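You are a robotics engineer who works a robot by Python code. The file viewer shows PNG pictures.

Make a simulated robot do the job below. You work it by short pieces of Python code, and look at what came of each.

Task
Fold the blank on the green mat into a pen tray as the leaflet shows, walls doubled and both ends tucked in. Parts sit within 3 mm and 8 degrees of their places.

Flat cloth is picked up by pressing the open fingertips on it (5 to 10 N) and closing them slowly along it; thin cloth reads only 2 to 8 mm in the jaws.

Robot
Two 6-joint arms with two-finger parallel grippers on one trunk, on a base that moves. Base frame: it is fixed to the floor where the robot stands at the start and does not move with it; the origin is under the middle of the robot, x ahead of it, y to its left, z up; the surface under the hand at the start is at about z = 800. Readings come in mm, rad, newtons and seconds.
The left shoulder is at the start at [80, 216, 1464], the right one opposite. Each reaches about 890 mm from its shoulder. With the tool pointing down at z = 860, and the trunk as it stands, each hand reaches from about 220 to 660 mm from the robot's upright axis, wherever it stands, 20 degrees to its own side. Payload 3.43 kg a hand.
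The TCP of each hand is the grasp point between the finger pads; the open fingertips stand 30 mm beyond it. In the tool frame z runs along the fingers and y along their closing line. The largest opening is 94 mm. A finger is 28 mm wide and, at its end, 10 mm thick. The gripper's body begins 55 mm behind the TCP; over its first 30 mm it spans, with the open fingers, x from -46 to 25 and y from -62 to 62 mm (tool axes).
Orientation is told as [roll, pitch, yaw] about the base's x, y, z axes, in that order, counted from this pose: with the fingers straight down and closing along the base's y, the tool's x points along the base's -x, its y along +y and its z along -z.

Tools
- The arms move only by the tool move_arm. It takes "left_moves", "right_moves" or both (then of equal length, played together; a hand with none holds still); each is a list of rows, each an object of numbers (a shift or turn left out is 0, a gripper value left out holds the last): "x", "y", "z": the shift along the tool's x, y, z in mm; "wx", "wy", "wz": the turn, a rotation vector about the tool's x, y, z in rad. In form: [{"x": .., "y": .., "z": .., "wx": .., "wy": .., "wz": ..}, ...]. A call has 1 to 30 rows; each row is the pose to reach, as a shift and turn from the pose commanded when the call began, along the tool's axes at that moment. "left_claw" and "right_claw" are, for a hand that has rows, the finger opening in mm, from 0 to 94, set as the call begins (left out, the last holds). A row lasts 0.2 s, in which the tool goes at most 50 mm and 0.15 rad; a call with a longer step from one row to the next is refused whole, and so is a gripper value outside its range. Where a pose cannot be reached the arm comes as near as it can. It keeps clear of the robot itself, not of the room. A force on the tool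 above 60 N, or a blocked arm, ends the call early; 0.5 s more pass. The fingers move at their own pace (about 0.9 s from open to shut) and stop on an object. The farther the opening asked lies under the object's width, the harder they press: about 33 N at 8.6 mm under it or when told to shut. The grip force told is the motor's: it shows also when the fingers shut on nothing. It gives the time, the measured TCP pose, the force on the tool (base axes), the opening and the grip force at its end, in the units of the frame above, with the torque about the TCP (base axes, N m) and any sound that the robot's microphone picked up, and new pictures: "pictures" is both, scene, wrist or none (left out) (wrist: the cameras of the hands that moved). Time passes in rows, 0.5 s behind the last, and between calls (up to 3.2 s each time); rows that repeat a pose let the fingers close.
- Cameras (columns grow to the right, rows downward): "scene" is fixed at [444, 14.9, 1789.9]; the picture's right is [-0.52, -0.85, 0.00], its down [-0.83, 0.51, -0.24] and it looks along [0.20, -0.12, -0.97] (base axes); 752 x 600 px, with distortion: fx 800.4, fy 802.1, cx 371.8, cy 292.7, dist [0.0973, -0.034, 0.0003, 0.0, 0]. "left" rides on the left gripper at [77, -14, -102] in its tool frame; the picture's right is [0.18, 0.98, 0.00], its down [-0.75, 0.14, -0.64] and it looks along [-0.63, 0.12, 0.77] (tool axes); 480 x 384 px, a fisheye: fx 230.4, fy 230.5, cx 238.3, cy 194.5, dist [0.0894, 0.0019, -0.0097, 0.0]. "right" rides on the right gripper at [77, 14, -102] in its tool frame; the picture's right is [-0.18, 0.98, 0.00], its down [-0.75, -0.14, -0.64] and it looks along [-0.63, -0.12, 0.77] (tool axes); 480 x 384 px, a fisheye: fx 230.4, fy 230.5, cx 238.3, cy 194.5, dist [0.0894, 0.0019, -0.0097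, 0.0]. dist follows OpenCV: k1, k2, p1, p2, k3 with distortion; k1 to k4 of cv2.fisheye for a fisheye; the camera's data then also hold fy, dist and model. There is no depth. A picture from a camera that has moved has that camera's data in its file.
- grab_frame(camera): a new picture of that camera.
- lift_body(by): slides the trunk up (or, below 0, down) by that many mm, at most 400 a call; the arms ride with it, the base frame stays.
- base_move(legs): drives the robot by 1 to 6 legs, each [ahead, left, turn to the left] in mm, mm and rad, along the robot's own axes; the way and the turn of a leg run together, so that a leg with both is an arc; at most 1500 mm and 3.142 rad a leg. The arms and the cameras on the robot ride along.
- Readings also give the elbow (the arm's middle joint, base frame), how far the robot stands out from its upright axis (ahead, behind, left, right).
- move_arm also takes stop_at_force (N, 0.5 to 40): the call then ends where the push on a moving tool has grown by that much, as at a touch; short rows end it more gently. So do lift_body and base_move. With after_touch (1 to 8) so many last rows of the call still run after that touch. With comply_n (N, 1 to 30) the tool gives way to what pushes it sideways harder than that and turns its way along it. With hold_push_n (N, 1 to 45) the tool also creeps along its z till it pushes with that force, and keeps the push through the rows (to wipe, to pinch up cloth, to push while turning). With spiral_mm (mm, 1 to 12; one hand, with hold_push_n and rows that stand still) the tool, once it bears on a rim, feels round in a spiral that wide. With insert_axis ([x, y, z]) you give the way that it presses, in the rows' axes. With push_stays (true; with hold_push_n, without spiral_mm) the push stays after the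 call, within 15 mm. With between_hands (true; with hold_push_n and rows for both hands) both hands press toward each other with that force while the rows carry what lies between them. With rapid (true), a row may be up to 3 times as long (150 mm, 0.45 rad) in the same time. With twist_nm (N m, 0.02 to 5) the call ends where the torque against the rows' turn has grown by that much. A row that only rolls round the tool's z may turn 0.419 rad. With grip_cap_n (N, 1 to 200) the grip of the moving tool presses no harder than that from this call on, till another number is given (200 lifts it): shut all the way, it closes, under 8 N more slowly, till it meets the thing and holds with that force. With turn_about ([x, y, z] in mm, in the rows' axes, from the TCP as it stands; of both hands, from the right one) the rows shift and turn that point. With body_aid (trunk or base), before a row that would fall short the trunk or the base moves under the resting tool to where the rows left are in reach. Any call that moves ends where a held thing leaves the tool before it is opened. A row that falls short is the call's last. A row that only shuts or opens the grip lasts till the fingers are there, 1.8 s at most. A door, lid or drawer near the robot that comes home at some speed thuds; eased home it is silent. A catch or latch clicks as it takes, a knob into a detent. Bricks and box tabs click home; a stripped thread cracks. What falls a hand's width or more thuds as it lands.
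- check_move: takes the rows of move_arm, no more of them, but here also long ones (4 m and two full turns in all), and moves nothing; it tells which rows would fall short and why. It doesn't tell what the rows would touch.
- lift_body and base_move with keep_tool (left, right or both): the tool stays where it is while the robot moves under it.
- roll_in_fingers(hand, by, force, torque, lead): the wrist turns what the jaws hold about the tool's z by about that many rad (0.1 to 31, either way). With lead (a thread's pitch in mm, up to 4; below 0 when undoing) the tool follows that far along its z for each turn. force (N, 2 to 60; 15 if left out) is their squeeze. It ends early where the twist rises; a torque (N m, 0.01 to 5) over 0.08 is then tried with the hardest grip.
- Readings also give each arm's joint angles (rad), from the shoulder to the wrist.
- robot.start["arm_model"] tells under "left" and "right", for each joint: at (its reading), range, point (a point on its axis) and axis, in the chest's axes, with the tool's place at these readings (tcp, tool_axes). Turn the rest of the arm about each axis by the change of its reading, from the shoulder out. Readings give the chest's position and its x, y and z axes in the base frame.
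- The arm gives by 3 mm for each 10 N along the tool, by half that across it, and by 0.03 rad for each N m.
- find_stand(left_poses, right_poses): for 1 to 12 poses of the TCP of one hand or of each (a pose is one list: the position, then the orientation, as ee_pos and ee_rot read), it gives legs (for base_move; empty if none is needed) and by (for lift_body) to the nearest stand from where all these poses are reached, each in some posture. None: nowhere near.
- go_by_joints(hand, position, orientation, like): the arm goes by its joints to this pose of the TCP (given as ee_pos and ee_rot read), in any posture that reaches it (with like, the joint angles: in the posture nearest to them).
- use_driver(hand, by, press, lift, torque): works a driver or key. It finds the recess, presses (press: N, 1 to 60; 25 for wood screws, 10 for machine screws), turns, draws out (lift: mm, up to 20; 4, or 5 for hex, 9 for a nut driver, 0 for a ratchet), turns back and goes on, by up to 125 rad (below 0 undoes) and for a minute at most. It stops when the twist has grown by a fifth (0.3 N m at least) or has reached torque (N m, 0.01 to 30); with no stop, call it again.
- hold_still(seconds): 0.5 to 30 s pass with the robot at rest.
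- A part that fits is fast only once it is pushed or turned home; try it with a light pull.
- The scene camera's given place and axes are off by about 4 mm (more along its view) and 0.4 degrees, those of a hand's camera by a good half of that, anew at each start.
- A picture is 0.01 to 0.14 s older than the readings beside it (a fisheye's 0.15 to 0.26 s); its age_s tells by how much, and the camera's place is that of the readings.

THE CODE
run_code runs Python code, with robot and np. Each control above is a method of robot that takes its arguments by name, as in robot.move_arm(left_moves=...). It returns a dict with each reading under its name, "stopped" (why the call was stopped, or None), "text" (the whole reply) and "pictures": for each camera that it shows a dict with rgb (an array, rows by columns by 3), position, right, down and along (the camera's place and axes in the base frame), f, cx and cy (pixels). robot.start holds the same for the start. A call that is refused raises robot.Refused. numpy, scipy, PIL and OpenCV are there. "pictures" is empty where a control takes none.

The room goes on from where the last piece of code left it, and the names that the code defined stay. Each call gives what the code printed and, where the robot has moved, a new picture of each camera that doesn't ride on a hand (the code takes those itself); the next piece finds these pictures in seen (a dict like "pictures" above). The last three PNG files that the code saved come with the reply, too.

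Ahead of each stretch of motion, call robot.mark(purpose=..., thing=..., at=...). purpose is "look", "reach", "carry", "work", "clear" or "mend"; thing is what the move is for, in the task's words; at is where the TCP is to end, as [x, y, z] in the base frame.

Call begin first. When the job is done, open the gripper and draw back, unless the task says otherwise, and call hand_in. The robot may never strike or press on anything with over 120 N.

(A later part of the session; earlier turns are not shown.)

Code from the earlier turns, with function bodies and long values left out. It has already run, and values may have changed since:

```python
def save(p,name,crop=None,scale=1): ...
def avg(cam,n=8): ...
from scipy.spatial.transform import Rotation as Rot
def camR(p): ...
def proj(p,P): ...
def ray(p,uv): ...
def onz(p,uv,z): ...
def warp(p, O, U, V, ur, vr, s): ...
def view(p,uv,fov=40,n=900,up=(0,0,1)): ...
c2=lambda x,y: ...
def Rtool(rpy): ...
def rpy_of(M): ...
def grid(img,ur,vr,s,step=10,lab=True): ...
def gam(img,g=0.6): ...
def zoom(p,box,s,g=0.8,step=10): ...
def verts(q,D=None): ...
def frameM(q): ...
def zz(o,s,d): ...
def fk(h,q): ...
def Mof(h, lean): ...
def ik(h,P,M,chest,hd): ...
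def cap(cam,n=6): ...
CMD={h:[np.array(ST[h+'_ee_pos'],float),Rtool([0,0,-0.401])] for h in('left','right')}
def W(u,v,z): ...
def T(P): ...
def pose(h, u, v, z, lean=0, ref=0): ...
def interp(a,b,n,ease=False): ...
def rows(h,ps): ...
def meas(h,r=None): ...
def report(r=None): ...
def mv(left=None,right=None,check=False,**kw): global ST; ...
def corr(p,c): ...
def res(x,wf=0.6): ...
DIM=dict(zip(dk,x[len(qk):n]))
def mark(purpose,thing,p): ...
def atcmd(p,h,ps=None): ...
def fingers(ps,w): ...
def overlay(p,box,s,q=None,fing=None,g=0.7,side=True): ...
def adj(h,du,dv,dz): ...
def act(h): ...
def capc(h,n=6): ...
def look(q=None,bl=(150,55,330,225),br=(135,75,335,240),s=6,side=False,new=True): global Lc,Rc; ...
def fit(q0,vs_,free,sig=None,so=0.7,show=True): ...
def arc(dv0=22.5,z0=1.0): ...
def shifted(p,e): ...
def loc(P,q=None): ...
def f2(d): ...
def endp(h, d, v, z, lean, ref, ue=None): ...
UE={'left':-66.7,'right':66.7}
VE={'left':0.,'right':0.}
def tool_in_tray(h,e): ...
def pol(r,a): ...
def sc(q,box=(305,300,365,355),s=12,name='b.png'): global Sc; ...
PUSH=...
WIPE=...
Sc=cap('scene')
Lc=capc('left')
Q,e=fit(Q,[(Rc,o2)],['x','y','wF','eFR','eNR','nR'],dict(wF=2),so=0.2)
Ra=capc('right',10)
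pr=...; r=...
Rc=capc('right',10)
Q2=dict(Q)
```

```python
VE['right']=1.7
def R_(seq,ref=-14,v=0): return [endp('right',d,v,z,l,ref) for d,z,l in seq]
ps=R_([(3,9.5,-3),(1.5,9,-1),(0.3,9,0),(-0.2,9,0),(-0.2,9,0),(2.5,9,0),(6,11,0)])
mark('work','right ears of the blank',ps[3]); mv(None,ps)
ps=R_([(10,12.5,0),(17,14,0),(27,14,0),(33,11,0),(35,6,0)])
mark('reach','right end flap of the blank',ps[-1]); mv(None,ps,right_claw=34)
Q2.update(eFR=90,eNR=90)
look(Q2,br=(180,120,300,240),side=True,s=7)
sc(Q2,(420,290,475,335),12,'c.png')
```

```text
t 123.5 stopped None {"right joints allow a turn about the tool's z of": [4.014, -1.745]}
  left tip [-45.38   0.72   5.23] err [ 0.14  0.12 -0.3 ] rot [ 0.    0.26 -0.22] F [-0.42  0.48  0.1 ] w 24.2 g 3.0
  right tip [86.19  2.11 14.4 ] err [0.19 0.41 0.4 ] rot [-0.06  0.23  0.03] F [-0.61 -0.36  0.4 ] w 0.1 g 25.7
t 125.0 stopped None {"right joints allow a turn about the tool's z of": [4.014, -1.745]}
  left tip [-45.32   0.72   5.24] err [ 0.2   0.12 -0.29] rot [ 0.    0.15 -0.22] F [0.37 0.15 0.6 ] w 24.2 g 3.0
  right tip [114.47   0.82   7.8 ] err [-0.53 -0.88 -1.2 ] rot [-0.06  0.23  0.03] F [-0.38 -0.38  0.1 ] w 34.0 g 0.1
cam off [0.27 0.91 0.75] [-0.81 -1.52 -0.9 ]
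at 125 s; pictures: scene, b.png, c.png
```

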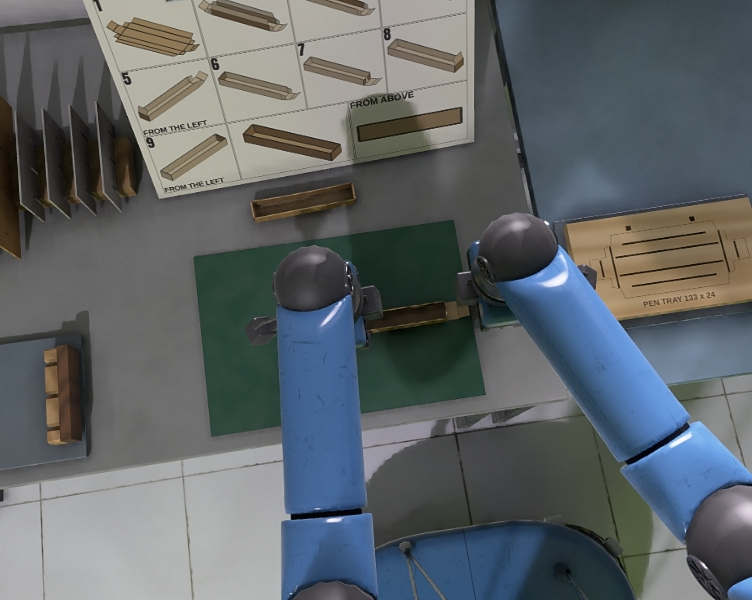

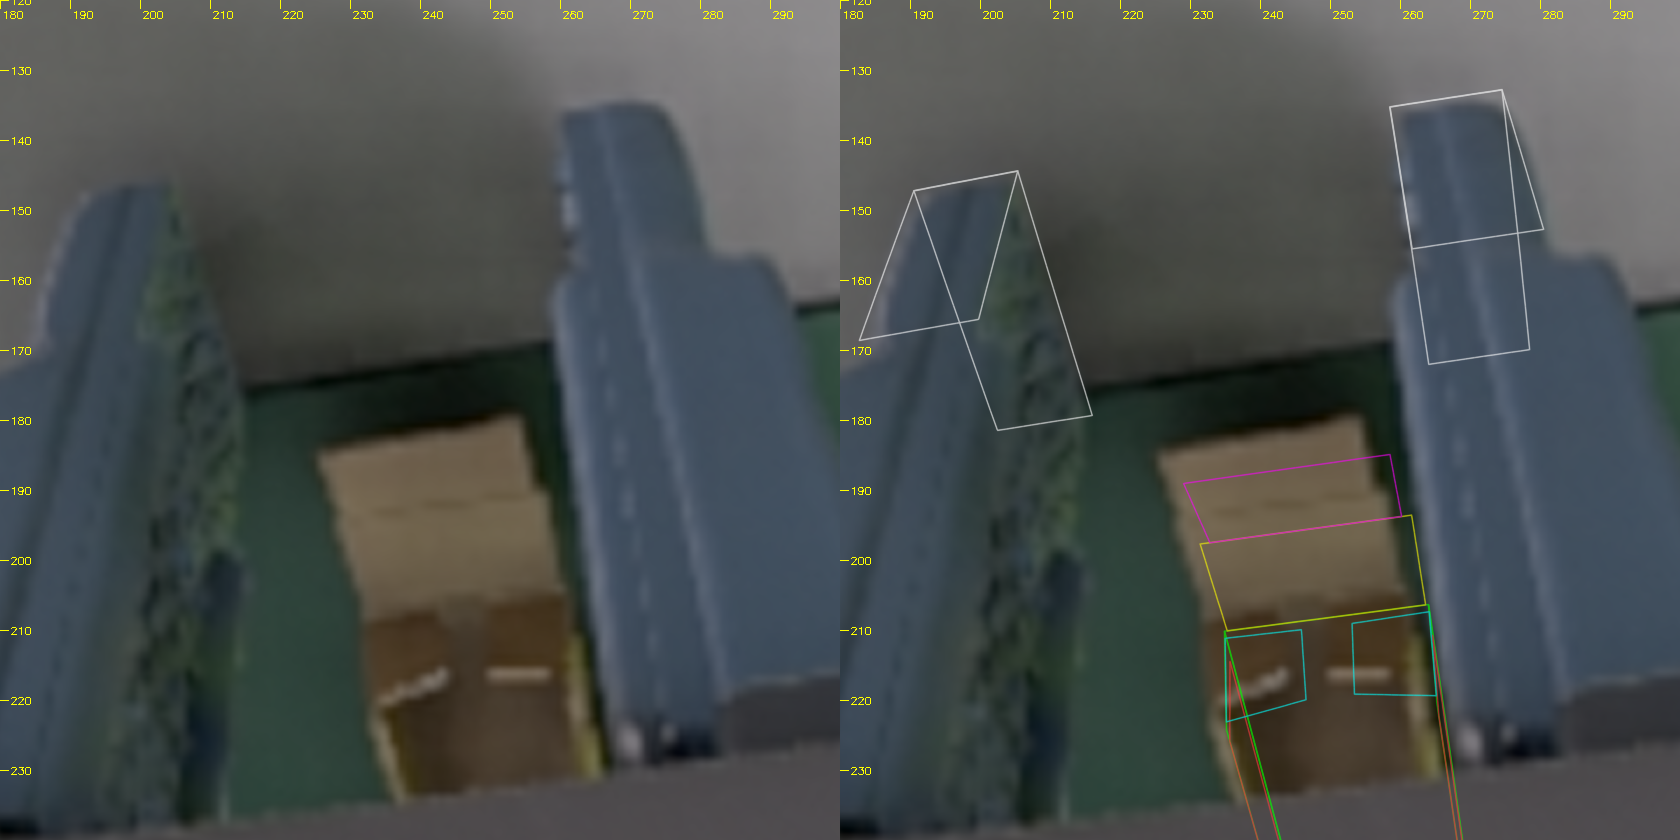

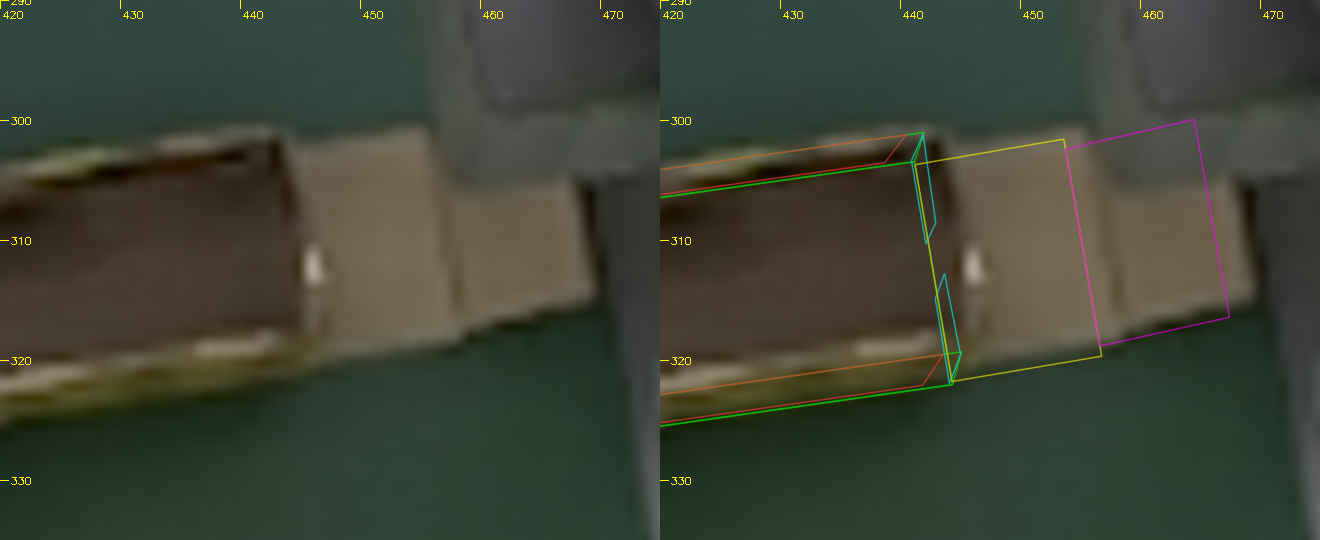

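```python
oR=zz((180,120),7,dict(tFR=(318,455),tNR=(521,419),nFR=(335,521),nNR=(544,491),mFR=(363,621),mNR=(565,595),e1FR=(447,677),e1NR=(488,675),wFR=(372,705),wNR=(580,680)))
oS=zz((420,290),12,dict(tNR=(594,294),nNR=(464,338),nFR=(428,127),wFR=(284,126),bNR=(322,365),e1NR=(313,247)))
oL=zz((150,55),4,dict(mNL=(303,258),mFL=(467,285),nNL=(293,323),nFL=(471,349)))
Q3,e=fit(Q2,[(Rc,oR),(Sc,oS),(Lc,oL)],['x','y','z','yaw','eFR','eNR','nR','tR','wF','wN'],sig={'z':0.3,'wF':3,'wN':3})
Qold=Q; Q=Q3
tool_in_tray('right',e[0]); tool_in_tray('left',e[2])
vs=verts(Q)
for k in['mFR','mNR','tFR','tNR','e0FR','e0NR','mFL','mNL']: print(k,T(vs[k]))
print(DIM)
save(overlay(shifted(Rc,e[0]),(215,165,280,240),12,Q),'a.png'); save(overlay(shifted(Sc,e[1]),(420,290,475,335),12,Q),'b.png')
```

```text
x 605.9+-0.4; y -116.0+-0.5; z 803.0+-0.3; yaw -21.9+-0.3; eFR 86.4+-3.8; eNR 86.5+-2.9; nR 4.1+-1.7; tR 16.5+-3.0; wF 94.5+-1.1; wN 91.1+-1.1
centre [-0.92  1.34  2.96] hand offs [[-0.12, -0.37, 0.46], [-0.49, 0.11, -0.02], [0.61, 0.26, 0.01]] rms 0.77
outliers [((0, 'wFR'), [-0.0, 1.3])]
right inner corner d 35.1 v -1.5 z 6.5
right outer corner d 63.1 v -1.8 z 6.5
left inner corner d -36.5 v -0.1 z 5.0
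left outer corner d -8.9 v 0.3 z 0.1
mFR [65.63 14.    2.96]
mNR [65.96 -9.43  2.96]
tFR [94.62 13.32  9.05]
tNR [94.92 -7.93  9.05]
e0FR [65.92  5.24  3.5 ]
e0NR [65.98 -0.72  4.04]
mFL [-67.79  12.12   2.96]
mNL [-67.46 -11.31   2.96]
{'a': np.float64(66.71409475154698), 'b': np.float64(12.050124548407446), 'h': np.float64(15.43257083950988), 'hi': np.float64(13.702789154889802), 'ci': np.float64(3.3284565139027724), 'el': np.float64(9.042381215440544), 'he': np.float64(15.748280777263354), 'ht': np.float64(14.17511994166977), 'bt': np.float64(10.623875940103522), 'be': np.float64(11.715585841288558), 'e0': np.float64(1.2429940006521887), 'e1': np.float64(12.583249102435259)}
at 125 s; pictures: a.png, b.png
```

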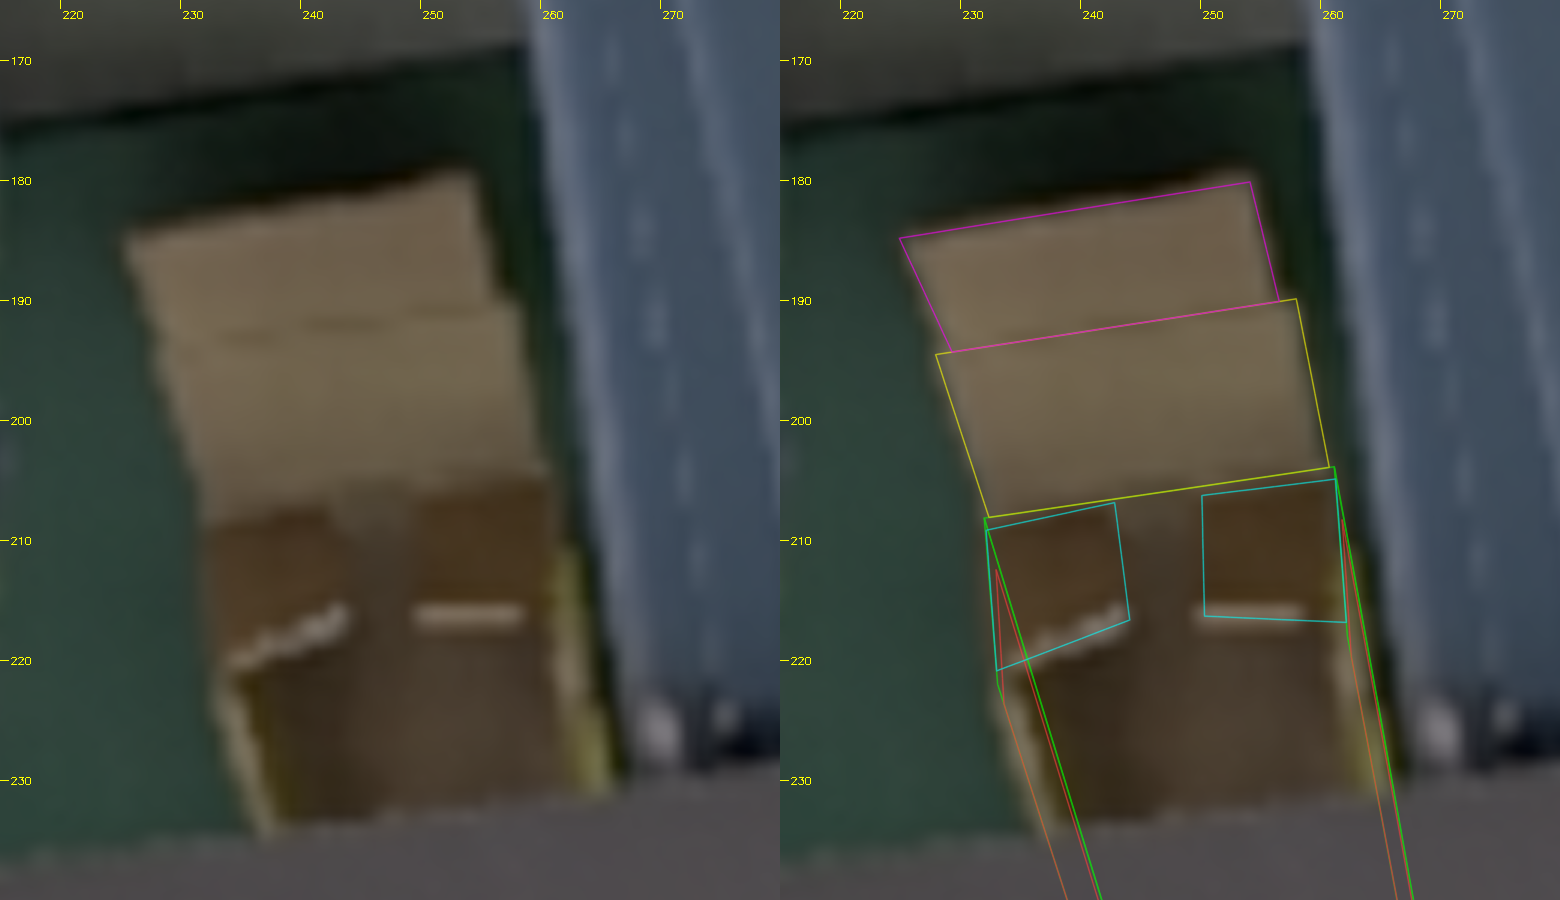

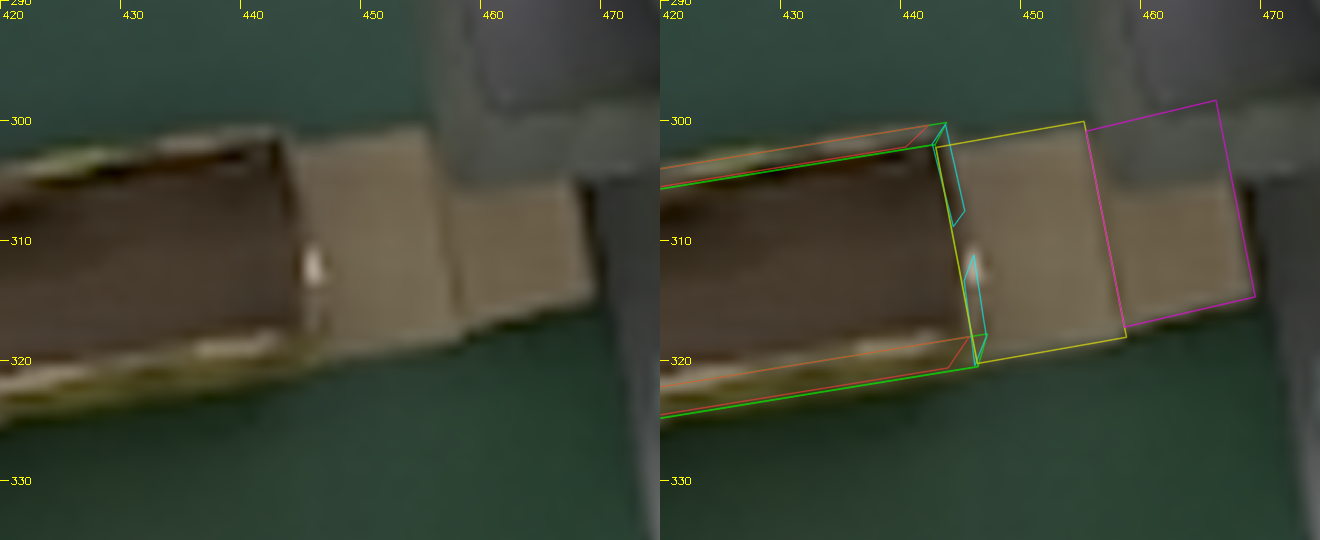

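```python
UE['right']=65.9; VE['right']=2.6; YAW=np.radians(0.8)
def endr(d,v,z,l,ref,h='right'):
    P,M=endp(h,d,v,z,l,ref); c=W(UE[h],VE[h],0); Rz=Rot.from_rotvec([0,0,YAW]).as_matrix()
    return [c+Rz@(P-c),Rz@M]
def R_(seq,ref=-14,v=0): return [endr(d,v,z,l,ref) for d,z,l in seq]
print(T(endr(60,0,0,0,0)[0]))
seq=[(35,4.8,0),(34.7,3.5,1),(34,2.3,2),(33,1.5,3),(31.5,1.1,4),(29.8,1.1,4),(28.7,1.2,4),(28.1,2.1,5),(27.5,3.3,7),(26.7,4.8,10),(25.2,7.2,15),(23.2,9.7,20),(21.5,11.2,23)]
seq+=[(*pol(r,a),l) for r,a,l in[(24.2,33,23),(24.1,40,22),(23.9,48,21),(23.6,56,20),(23.3,63,19),(23,68,18)]]
ps=R_(seq); mv(None,ps,check=True)
mark('work','right end wall of the blank',ps[-1]); mv(None,ps,right_claw=0)
Q2=dict(Q); Q2.update(nR=65,tR=30)
look(Q2,br=(180,120,300,240),side=True,s=7)
sc(Q2,(420,290,475,335),12,'c.png')
```

```text
[125.89   3.44  33.  ]
every row is in reach
t 129.2 stopped None {"right joints allow a turn about the tool's z of": [4.189, -1.571]}
  left tip [-45.22   0.76   5.24] err [ 0.29  0.16 -0.29] rot [ 0.    0.15 -0.22] F [ 0.12 -0.28  0.5 ] w 24.2 g 3.3
  right tip [87.43  1.87 20.21] err [-0.4  -1.04  0.21] rot [-0.17  0.28  0.08] F [-0.18 -0.62 -0.2 ] w 0.0 g 26.0
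cam off [-0.12  1.07  0.95] [ 0.81  0.23 -0.34]
at 131 s; pictures: scene, b.png, c.png
```

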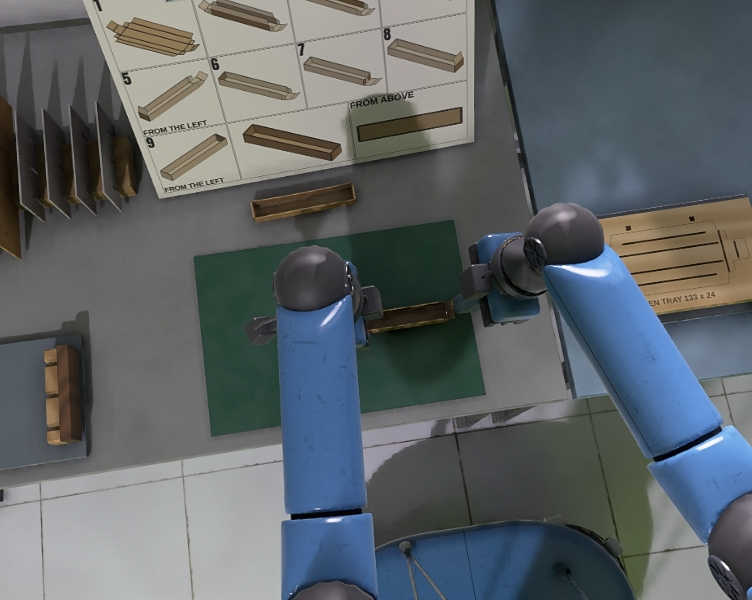

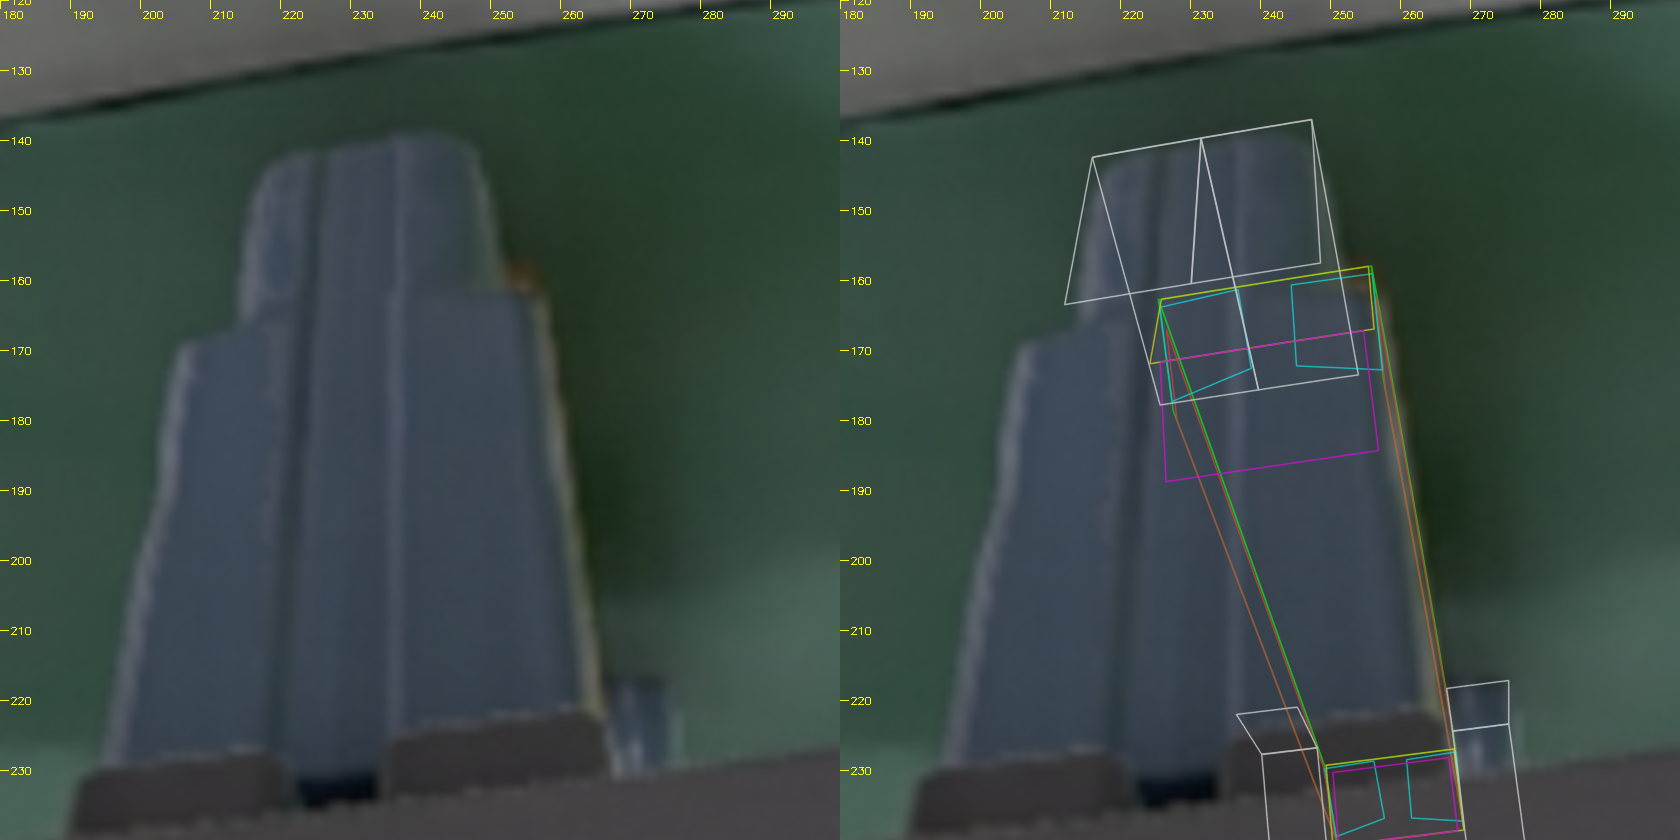

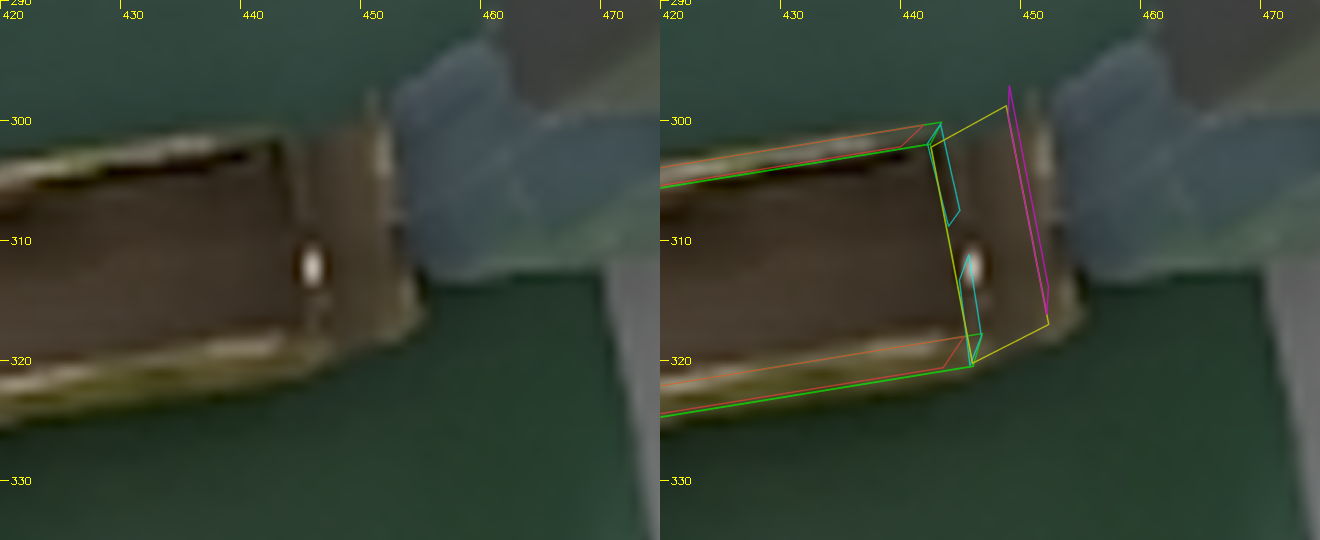

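```python
ps=R_(PUSH[:9]); mark('work','right end wall of the blank',ps[-1]); mv(None,ps)
Q2=dict(Q); Q2.update(nR=40,tR=45)
sc(Q2,(420,290,475,335),12,'c.png')
```

```text
t 132.9 stopped None {"right joints allow a turn about the tool's z of": [4.189, -1.745]}
  left tip [-45.19   0.67   5.24] err [ 0.33  0.07 -0.29] rot [ 0.    0.15 -0.22] F [-0.15 -0.17  1.2 ] w 24.2 g 3.4
  right tip [92.46  1.4   7.2 ] err [ 0.74 -1.56  0.89] rot [0.05 0.34 0.02] F [ 0.09  0.04 -1.1 ] w 0.0 g 26.3
at 133 s; pictures: scene, c.png
```

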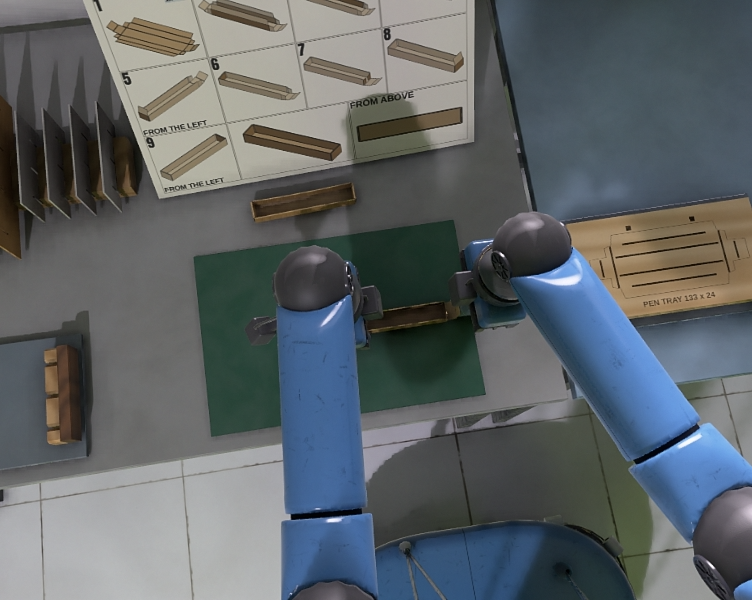

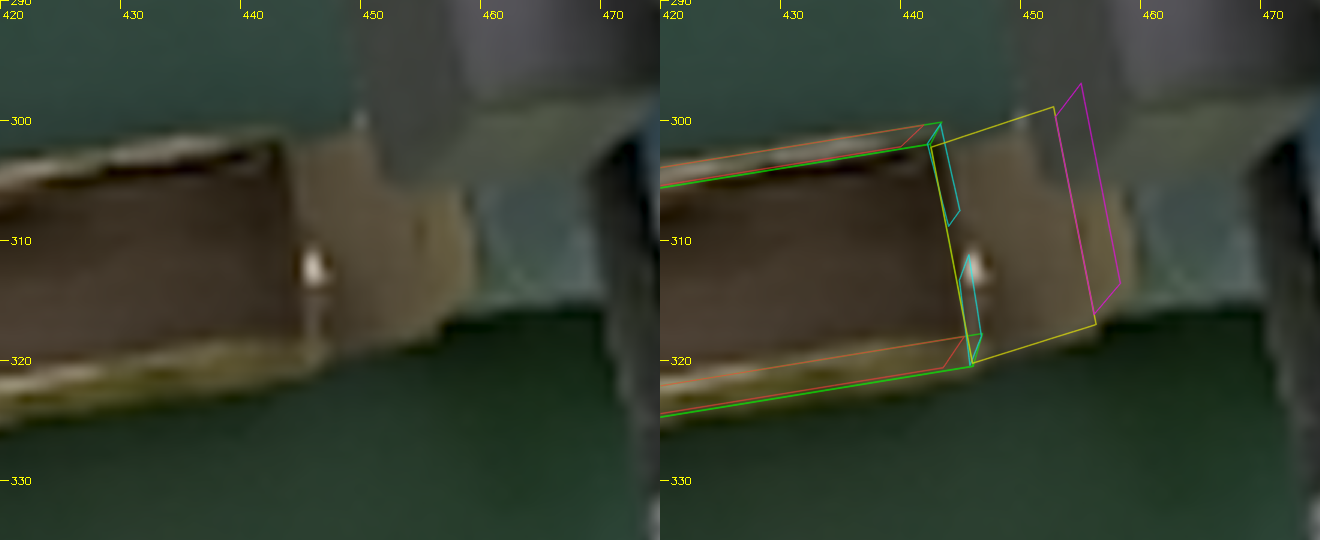

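```python
ps=R_(list(PUSH[9:])+list(WIPE)); mv(None,ps,check=True); mark('work','right end wall and tuck of the blank',ps[-1]); mv(None,ps)
Q2=dict(Q); Q2.update(nR=88,tR=85,eFR=90,eNR=90)
look(Q2,br=(190,100,290,200),side=True,s=8)
sc(Q2,(400,285,475,340),10,'c.png')
```

```text
every row is in reach
t 136.3 stopped None {"right joints allow a turn about the tool's z of": [2.443, -1.92]}
  left tip [-45.28   0.63   5.24] err [ 0.23  0.03 -0.29] rot [ 0.    0.15 -0.22] F [0.74 0.31 0.7 ] w 24.2 g 2.9
  right tip [44.26  2.22 20.9 ] err [-0.64 -0.09  0.3 ] rot [-0.18  0.46  0.03] F [-0.19 -0.84  0.3 ] w 0.0 g 25.5
cam off [-0.12  1.07  0.95] [ 0.44  0.27 -0.1 ]
at 136 s; pictures: scene, b.png, c.png
```

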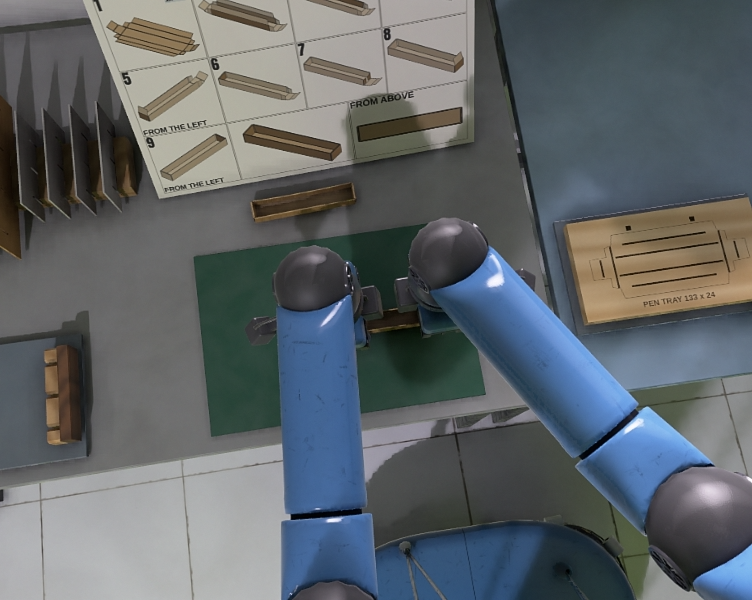

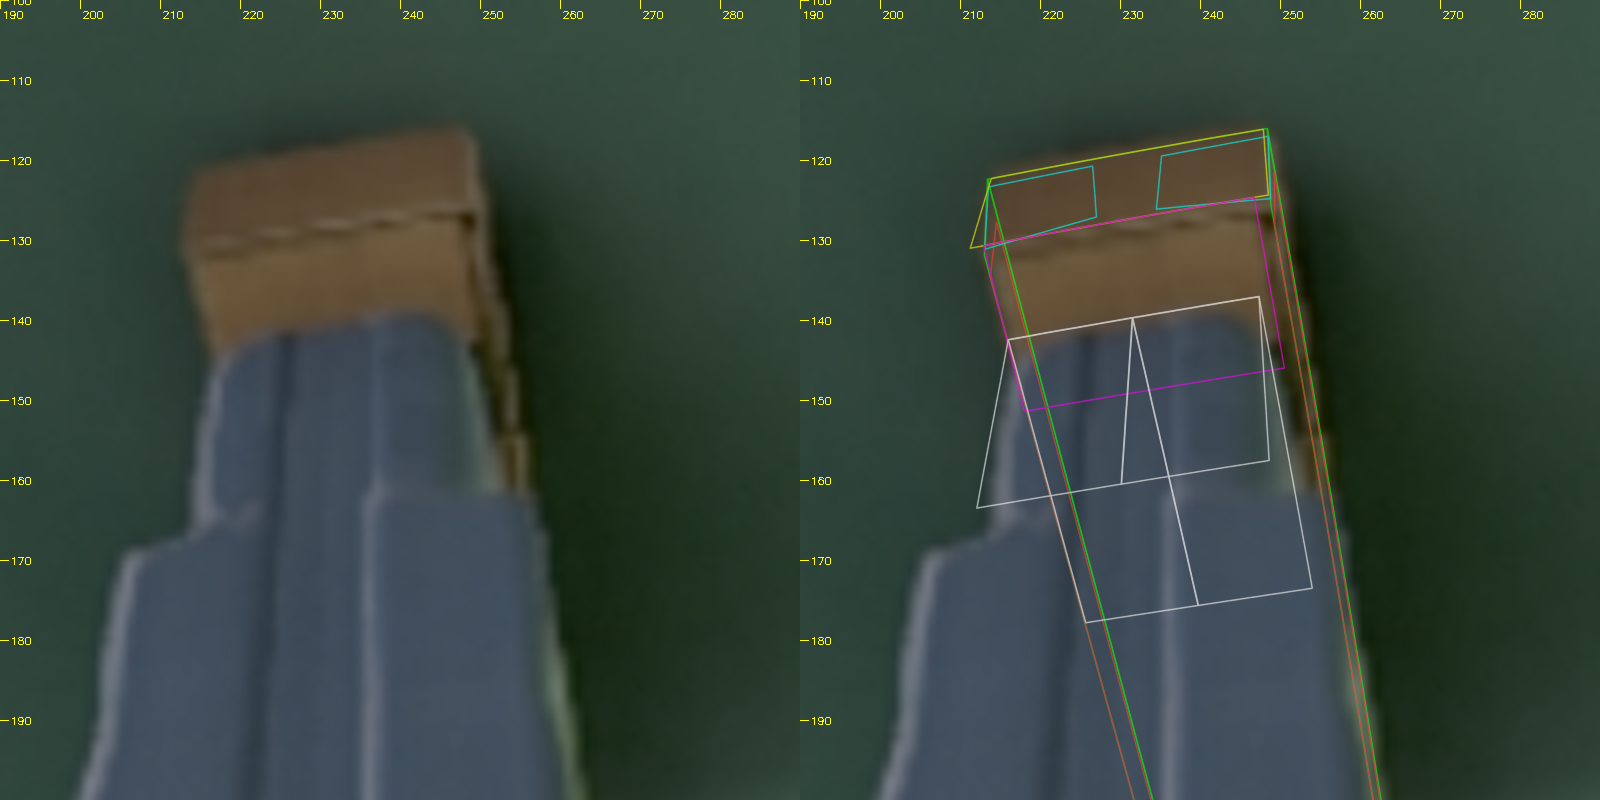

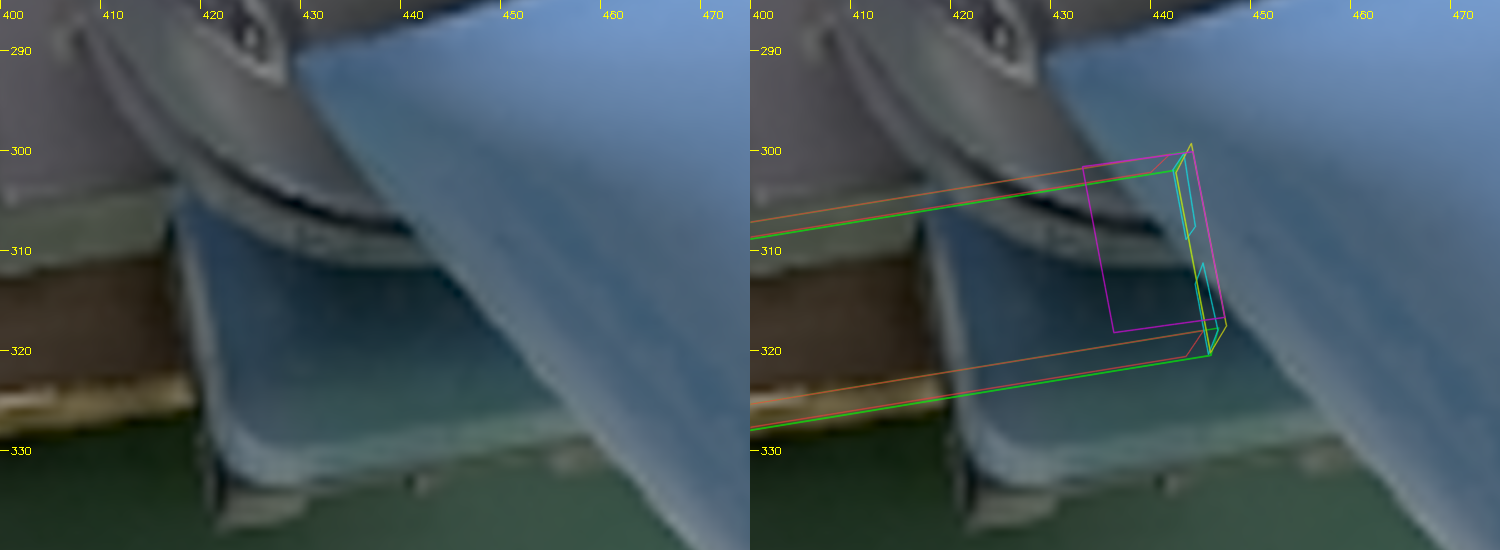

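```python
VE['right']=2.1
ps=[endr(-7.2,0,17.3,0,14),endr(-7.4,0,17,0,14)]
pl=[CMD['left']]*2
mark('work','right tuck of the blank',ps[-1]); mv(pl,ps,left_claw=27.5)
Q2.update(wF=85,wN=85,nR=90,tR=87)
look(Q2,br=(200,105,270,175),side=True,s=11)
save(overlay(Lc,(190,105,300,235),7,Q2),'a.png')
sc(Q2,(360,295,430,340),11,'c.png')
```

```text
t 137.0 stopped None {"left joints allow a turn about the tool's z of": [1.396, -4.363], "right joints allow a turn about the tool's z of": [2.443, -1.92]}
  left tip [-45.32   0.85   5.23] err [ 0.19  0.25 -0.3 ] rot [ 0.    0.26 -0.22] F [-0.56  0.31  0.4 ] w 27.3 g 0.0
  right tip [44.69  1.96 19.4 ] err [ 0.19  0.16 -0.6 ] rot [-0.18  0.46  0.15] F [ 0.08 -0.18  0.  ] w 0.0 g 25.6
cam off [-0.2   1.25  1.05] [-0.18 -1.17  0.2 ]
at 138 s; pictures: scene, b.png, a.png, c.png
```

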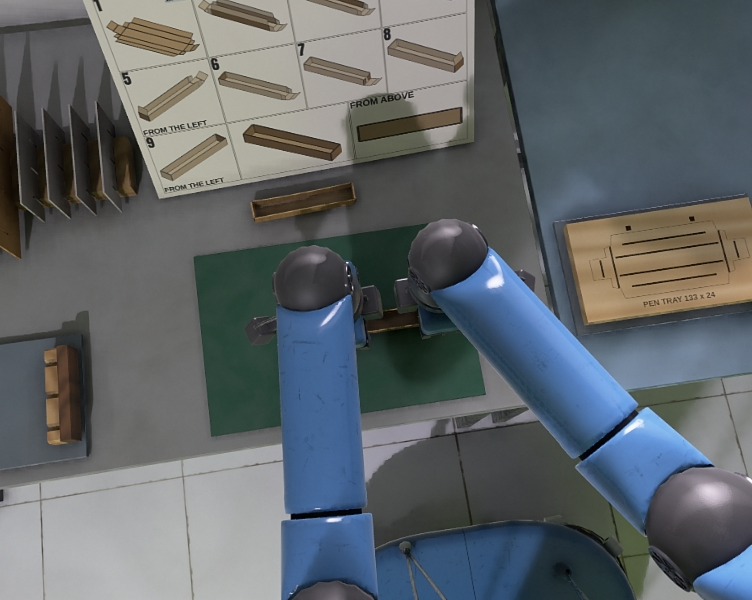

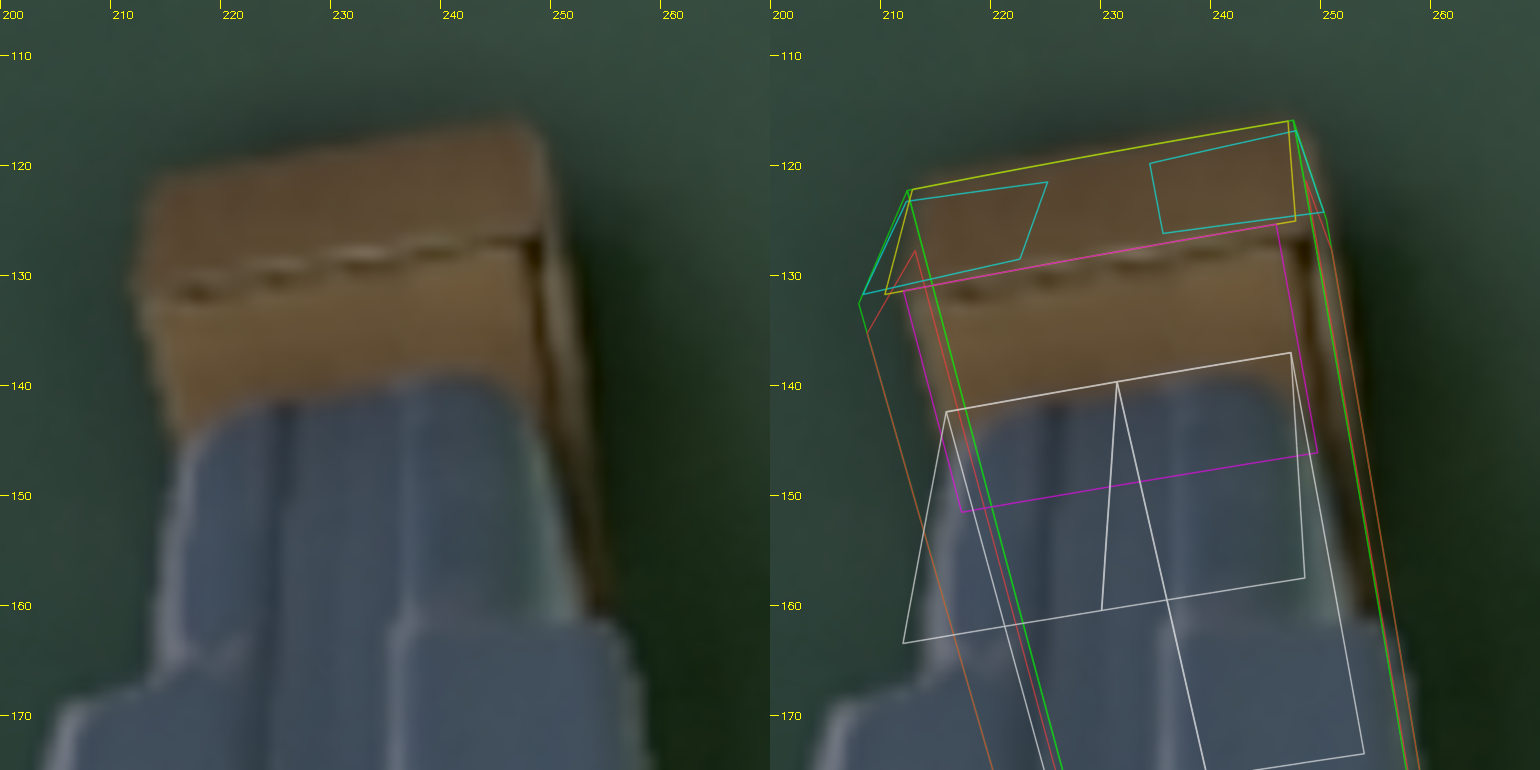

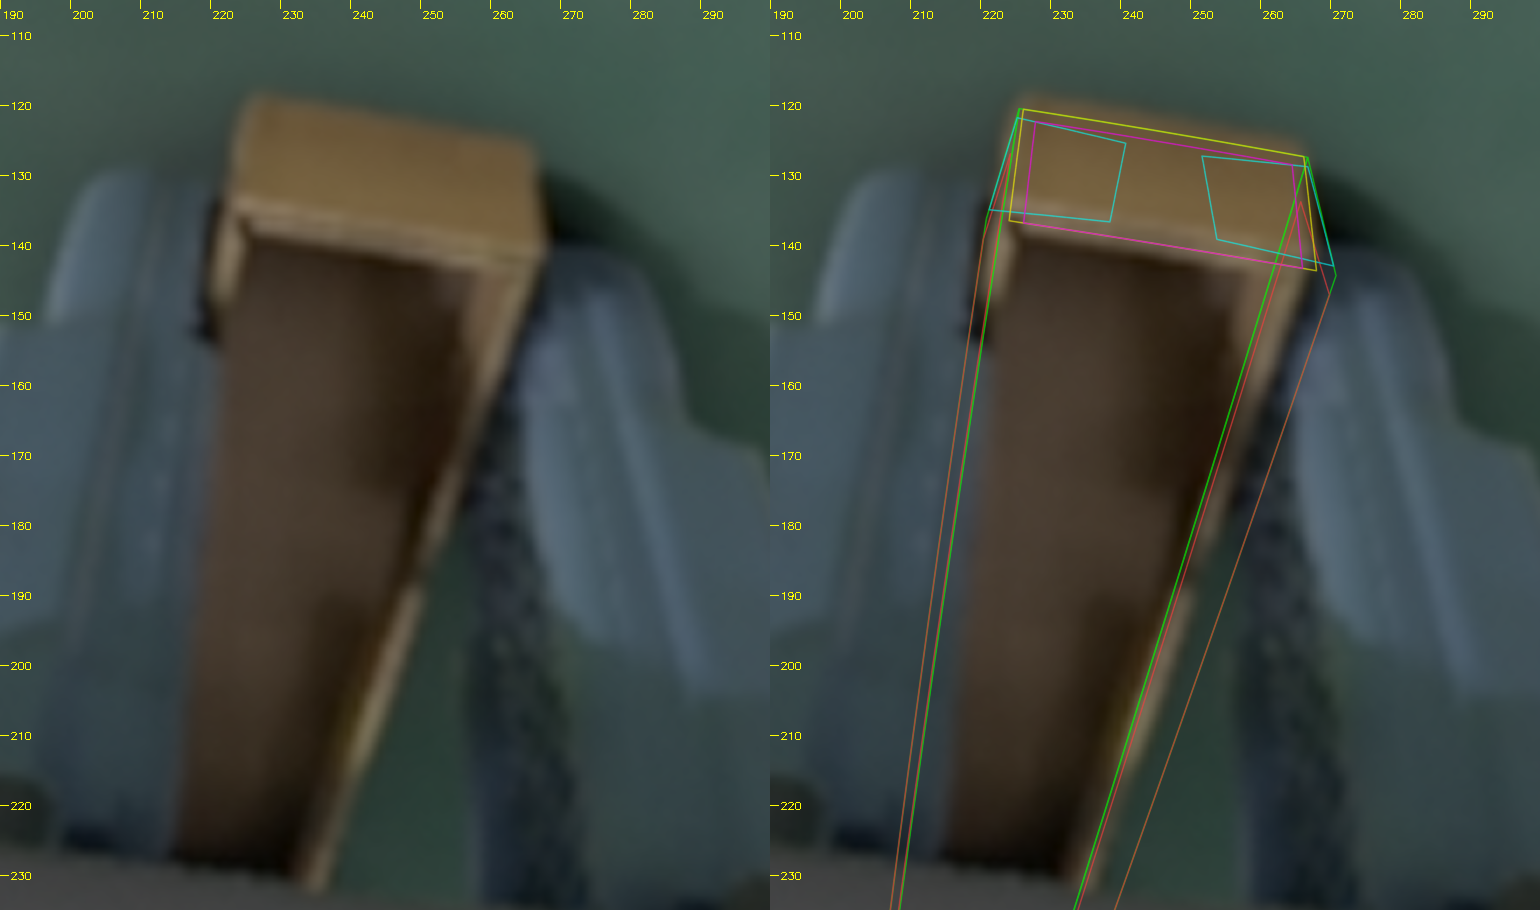

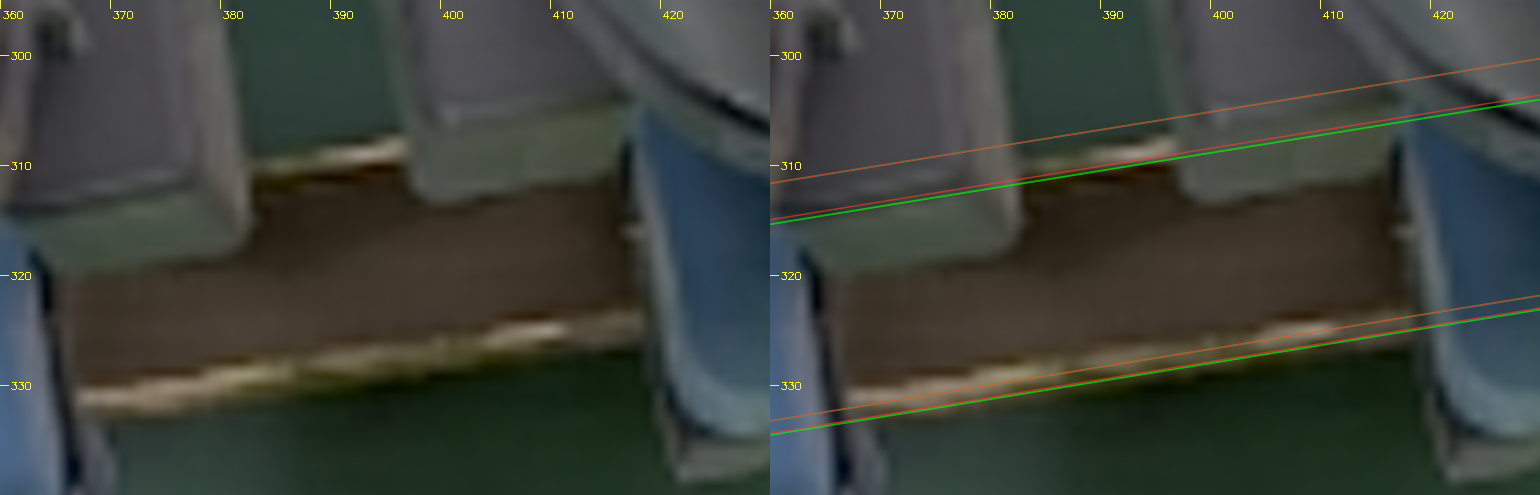

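```python
ST=robot.hold_still(seconds=1.0); report()
Q2.update(wF=94,wN=86)
look(Q2,br=(200,105,270,175),side=True,s=11)
save(overlay(Lc,(190,105,300,235),7,Q2),'a.png')
sc(Q2,(360,295,430,340),11,'c.png')
```

```text
t 138.6 stopped None {'left_mean force': [-0.09, 0.13, 1.04], 'right_mean force': [0.07, 0.08, 0.34]}
  left tip [-45.26   0.85   5.24] err [ 0.25  0.25 -0.29] rot [ 0.    0.15 -0.22] F [ 0.66 -0.81  0.6 ] w 27.3 g 0.1
  right tip [44.79  2.   19.5 ] err [ 0.28  0.2  -0.5 ] rot [-0.18  0.46  0.15] F [ 0.31  0.56 -0.5 ] w 0.0 g 25.7
cam off [-0.2   1.25  1.05] [-0.22 -1.08  0.2 ]
at 139 s; pictures: scene, b.png, a.png, c.png
```

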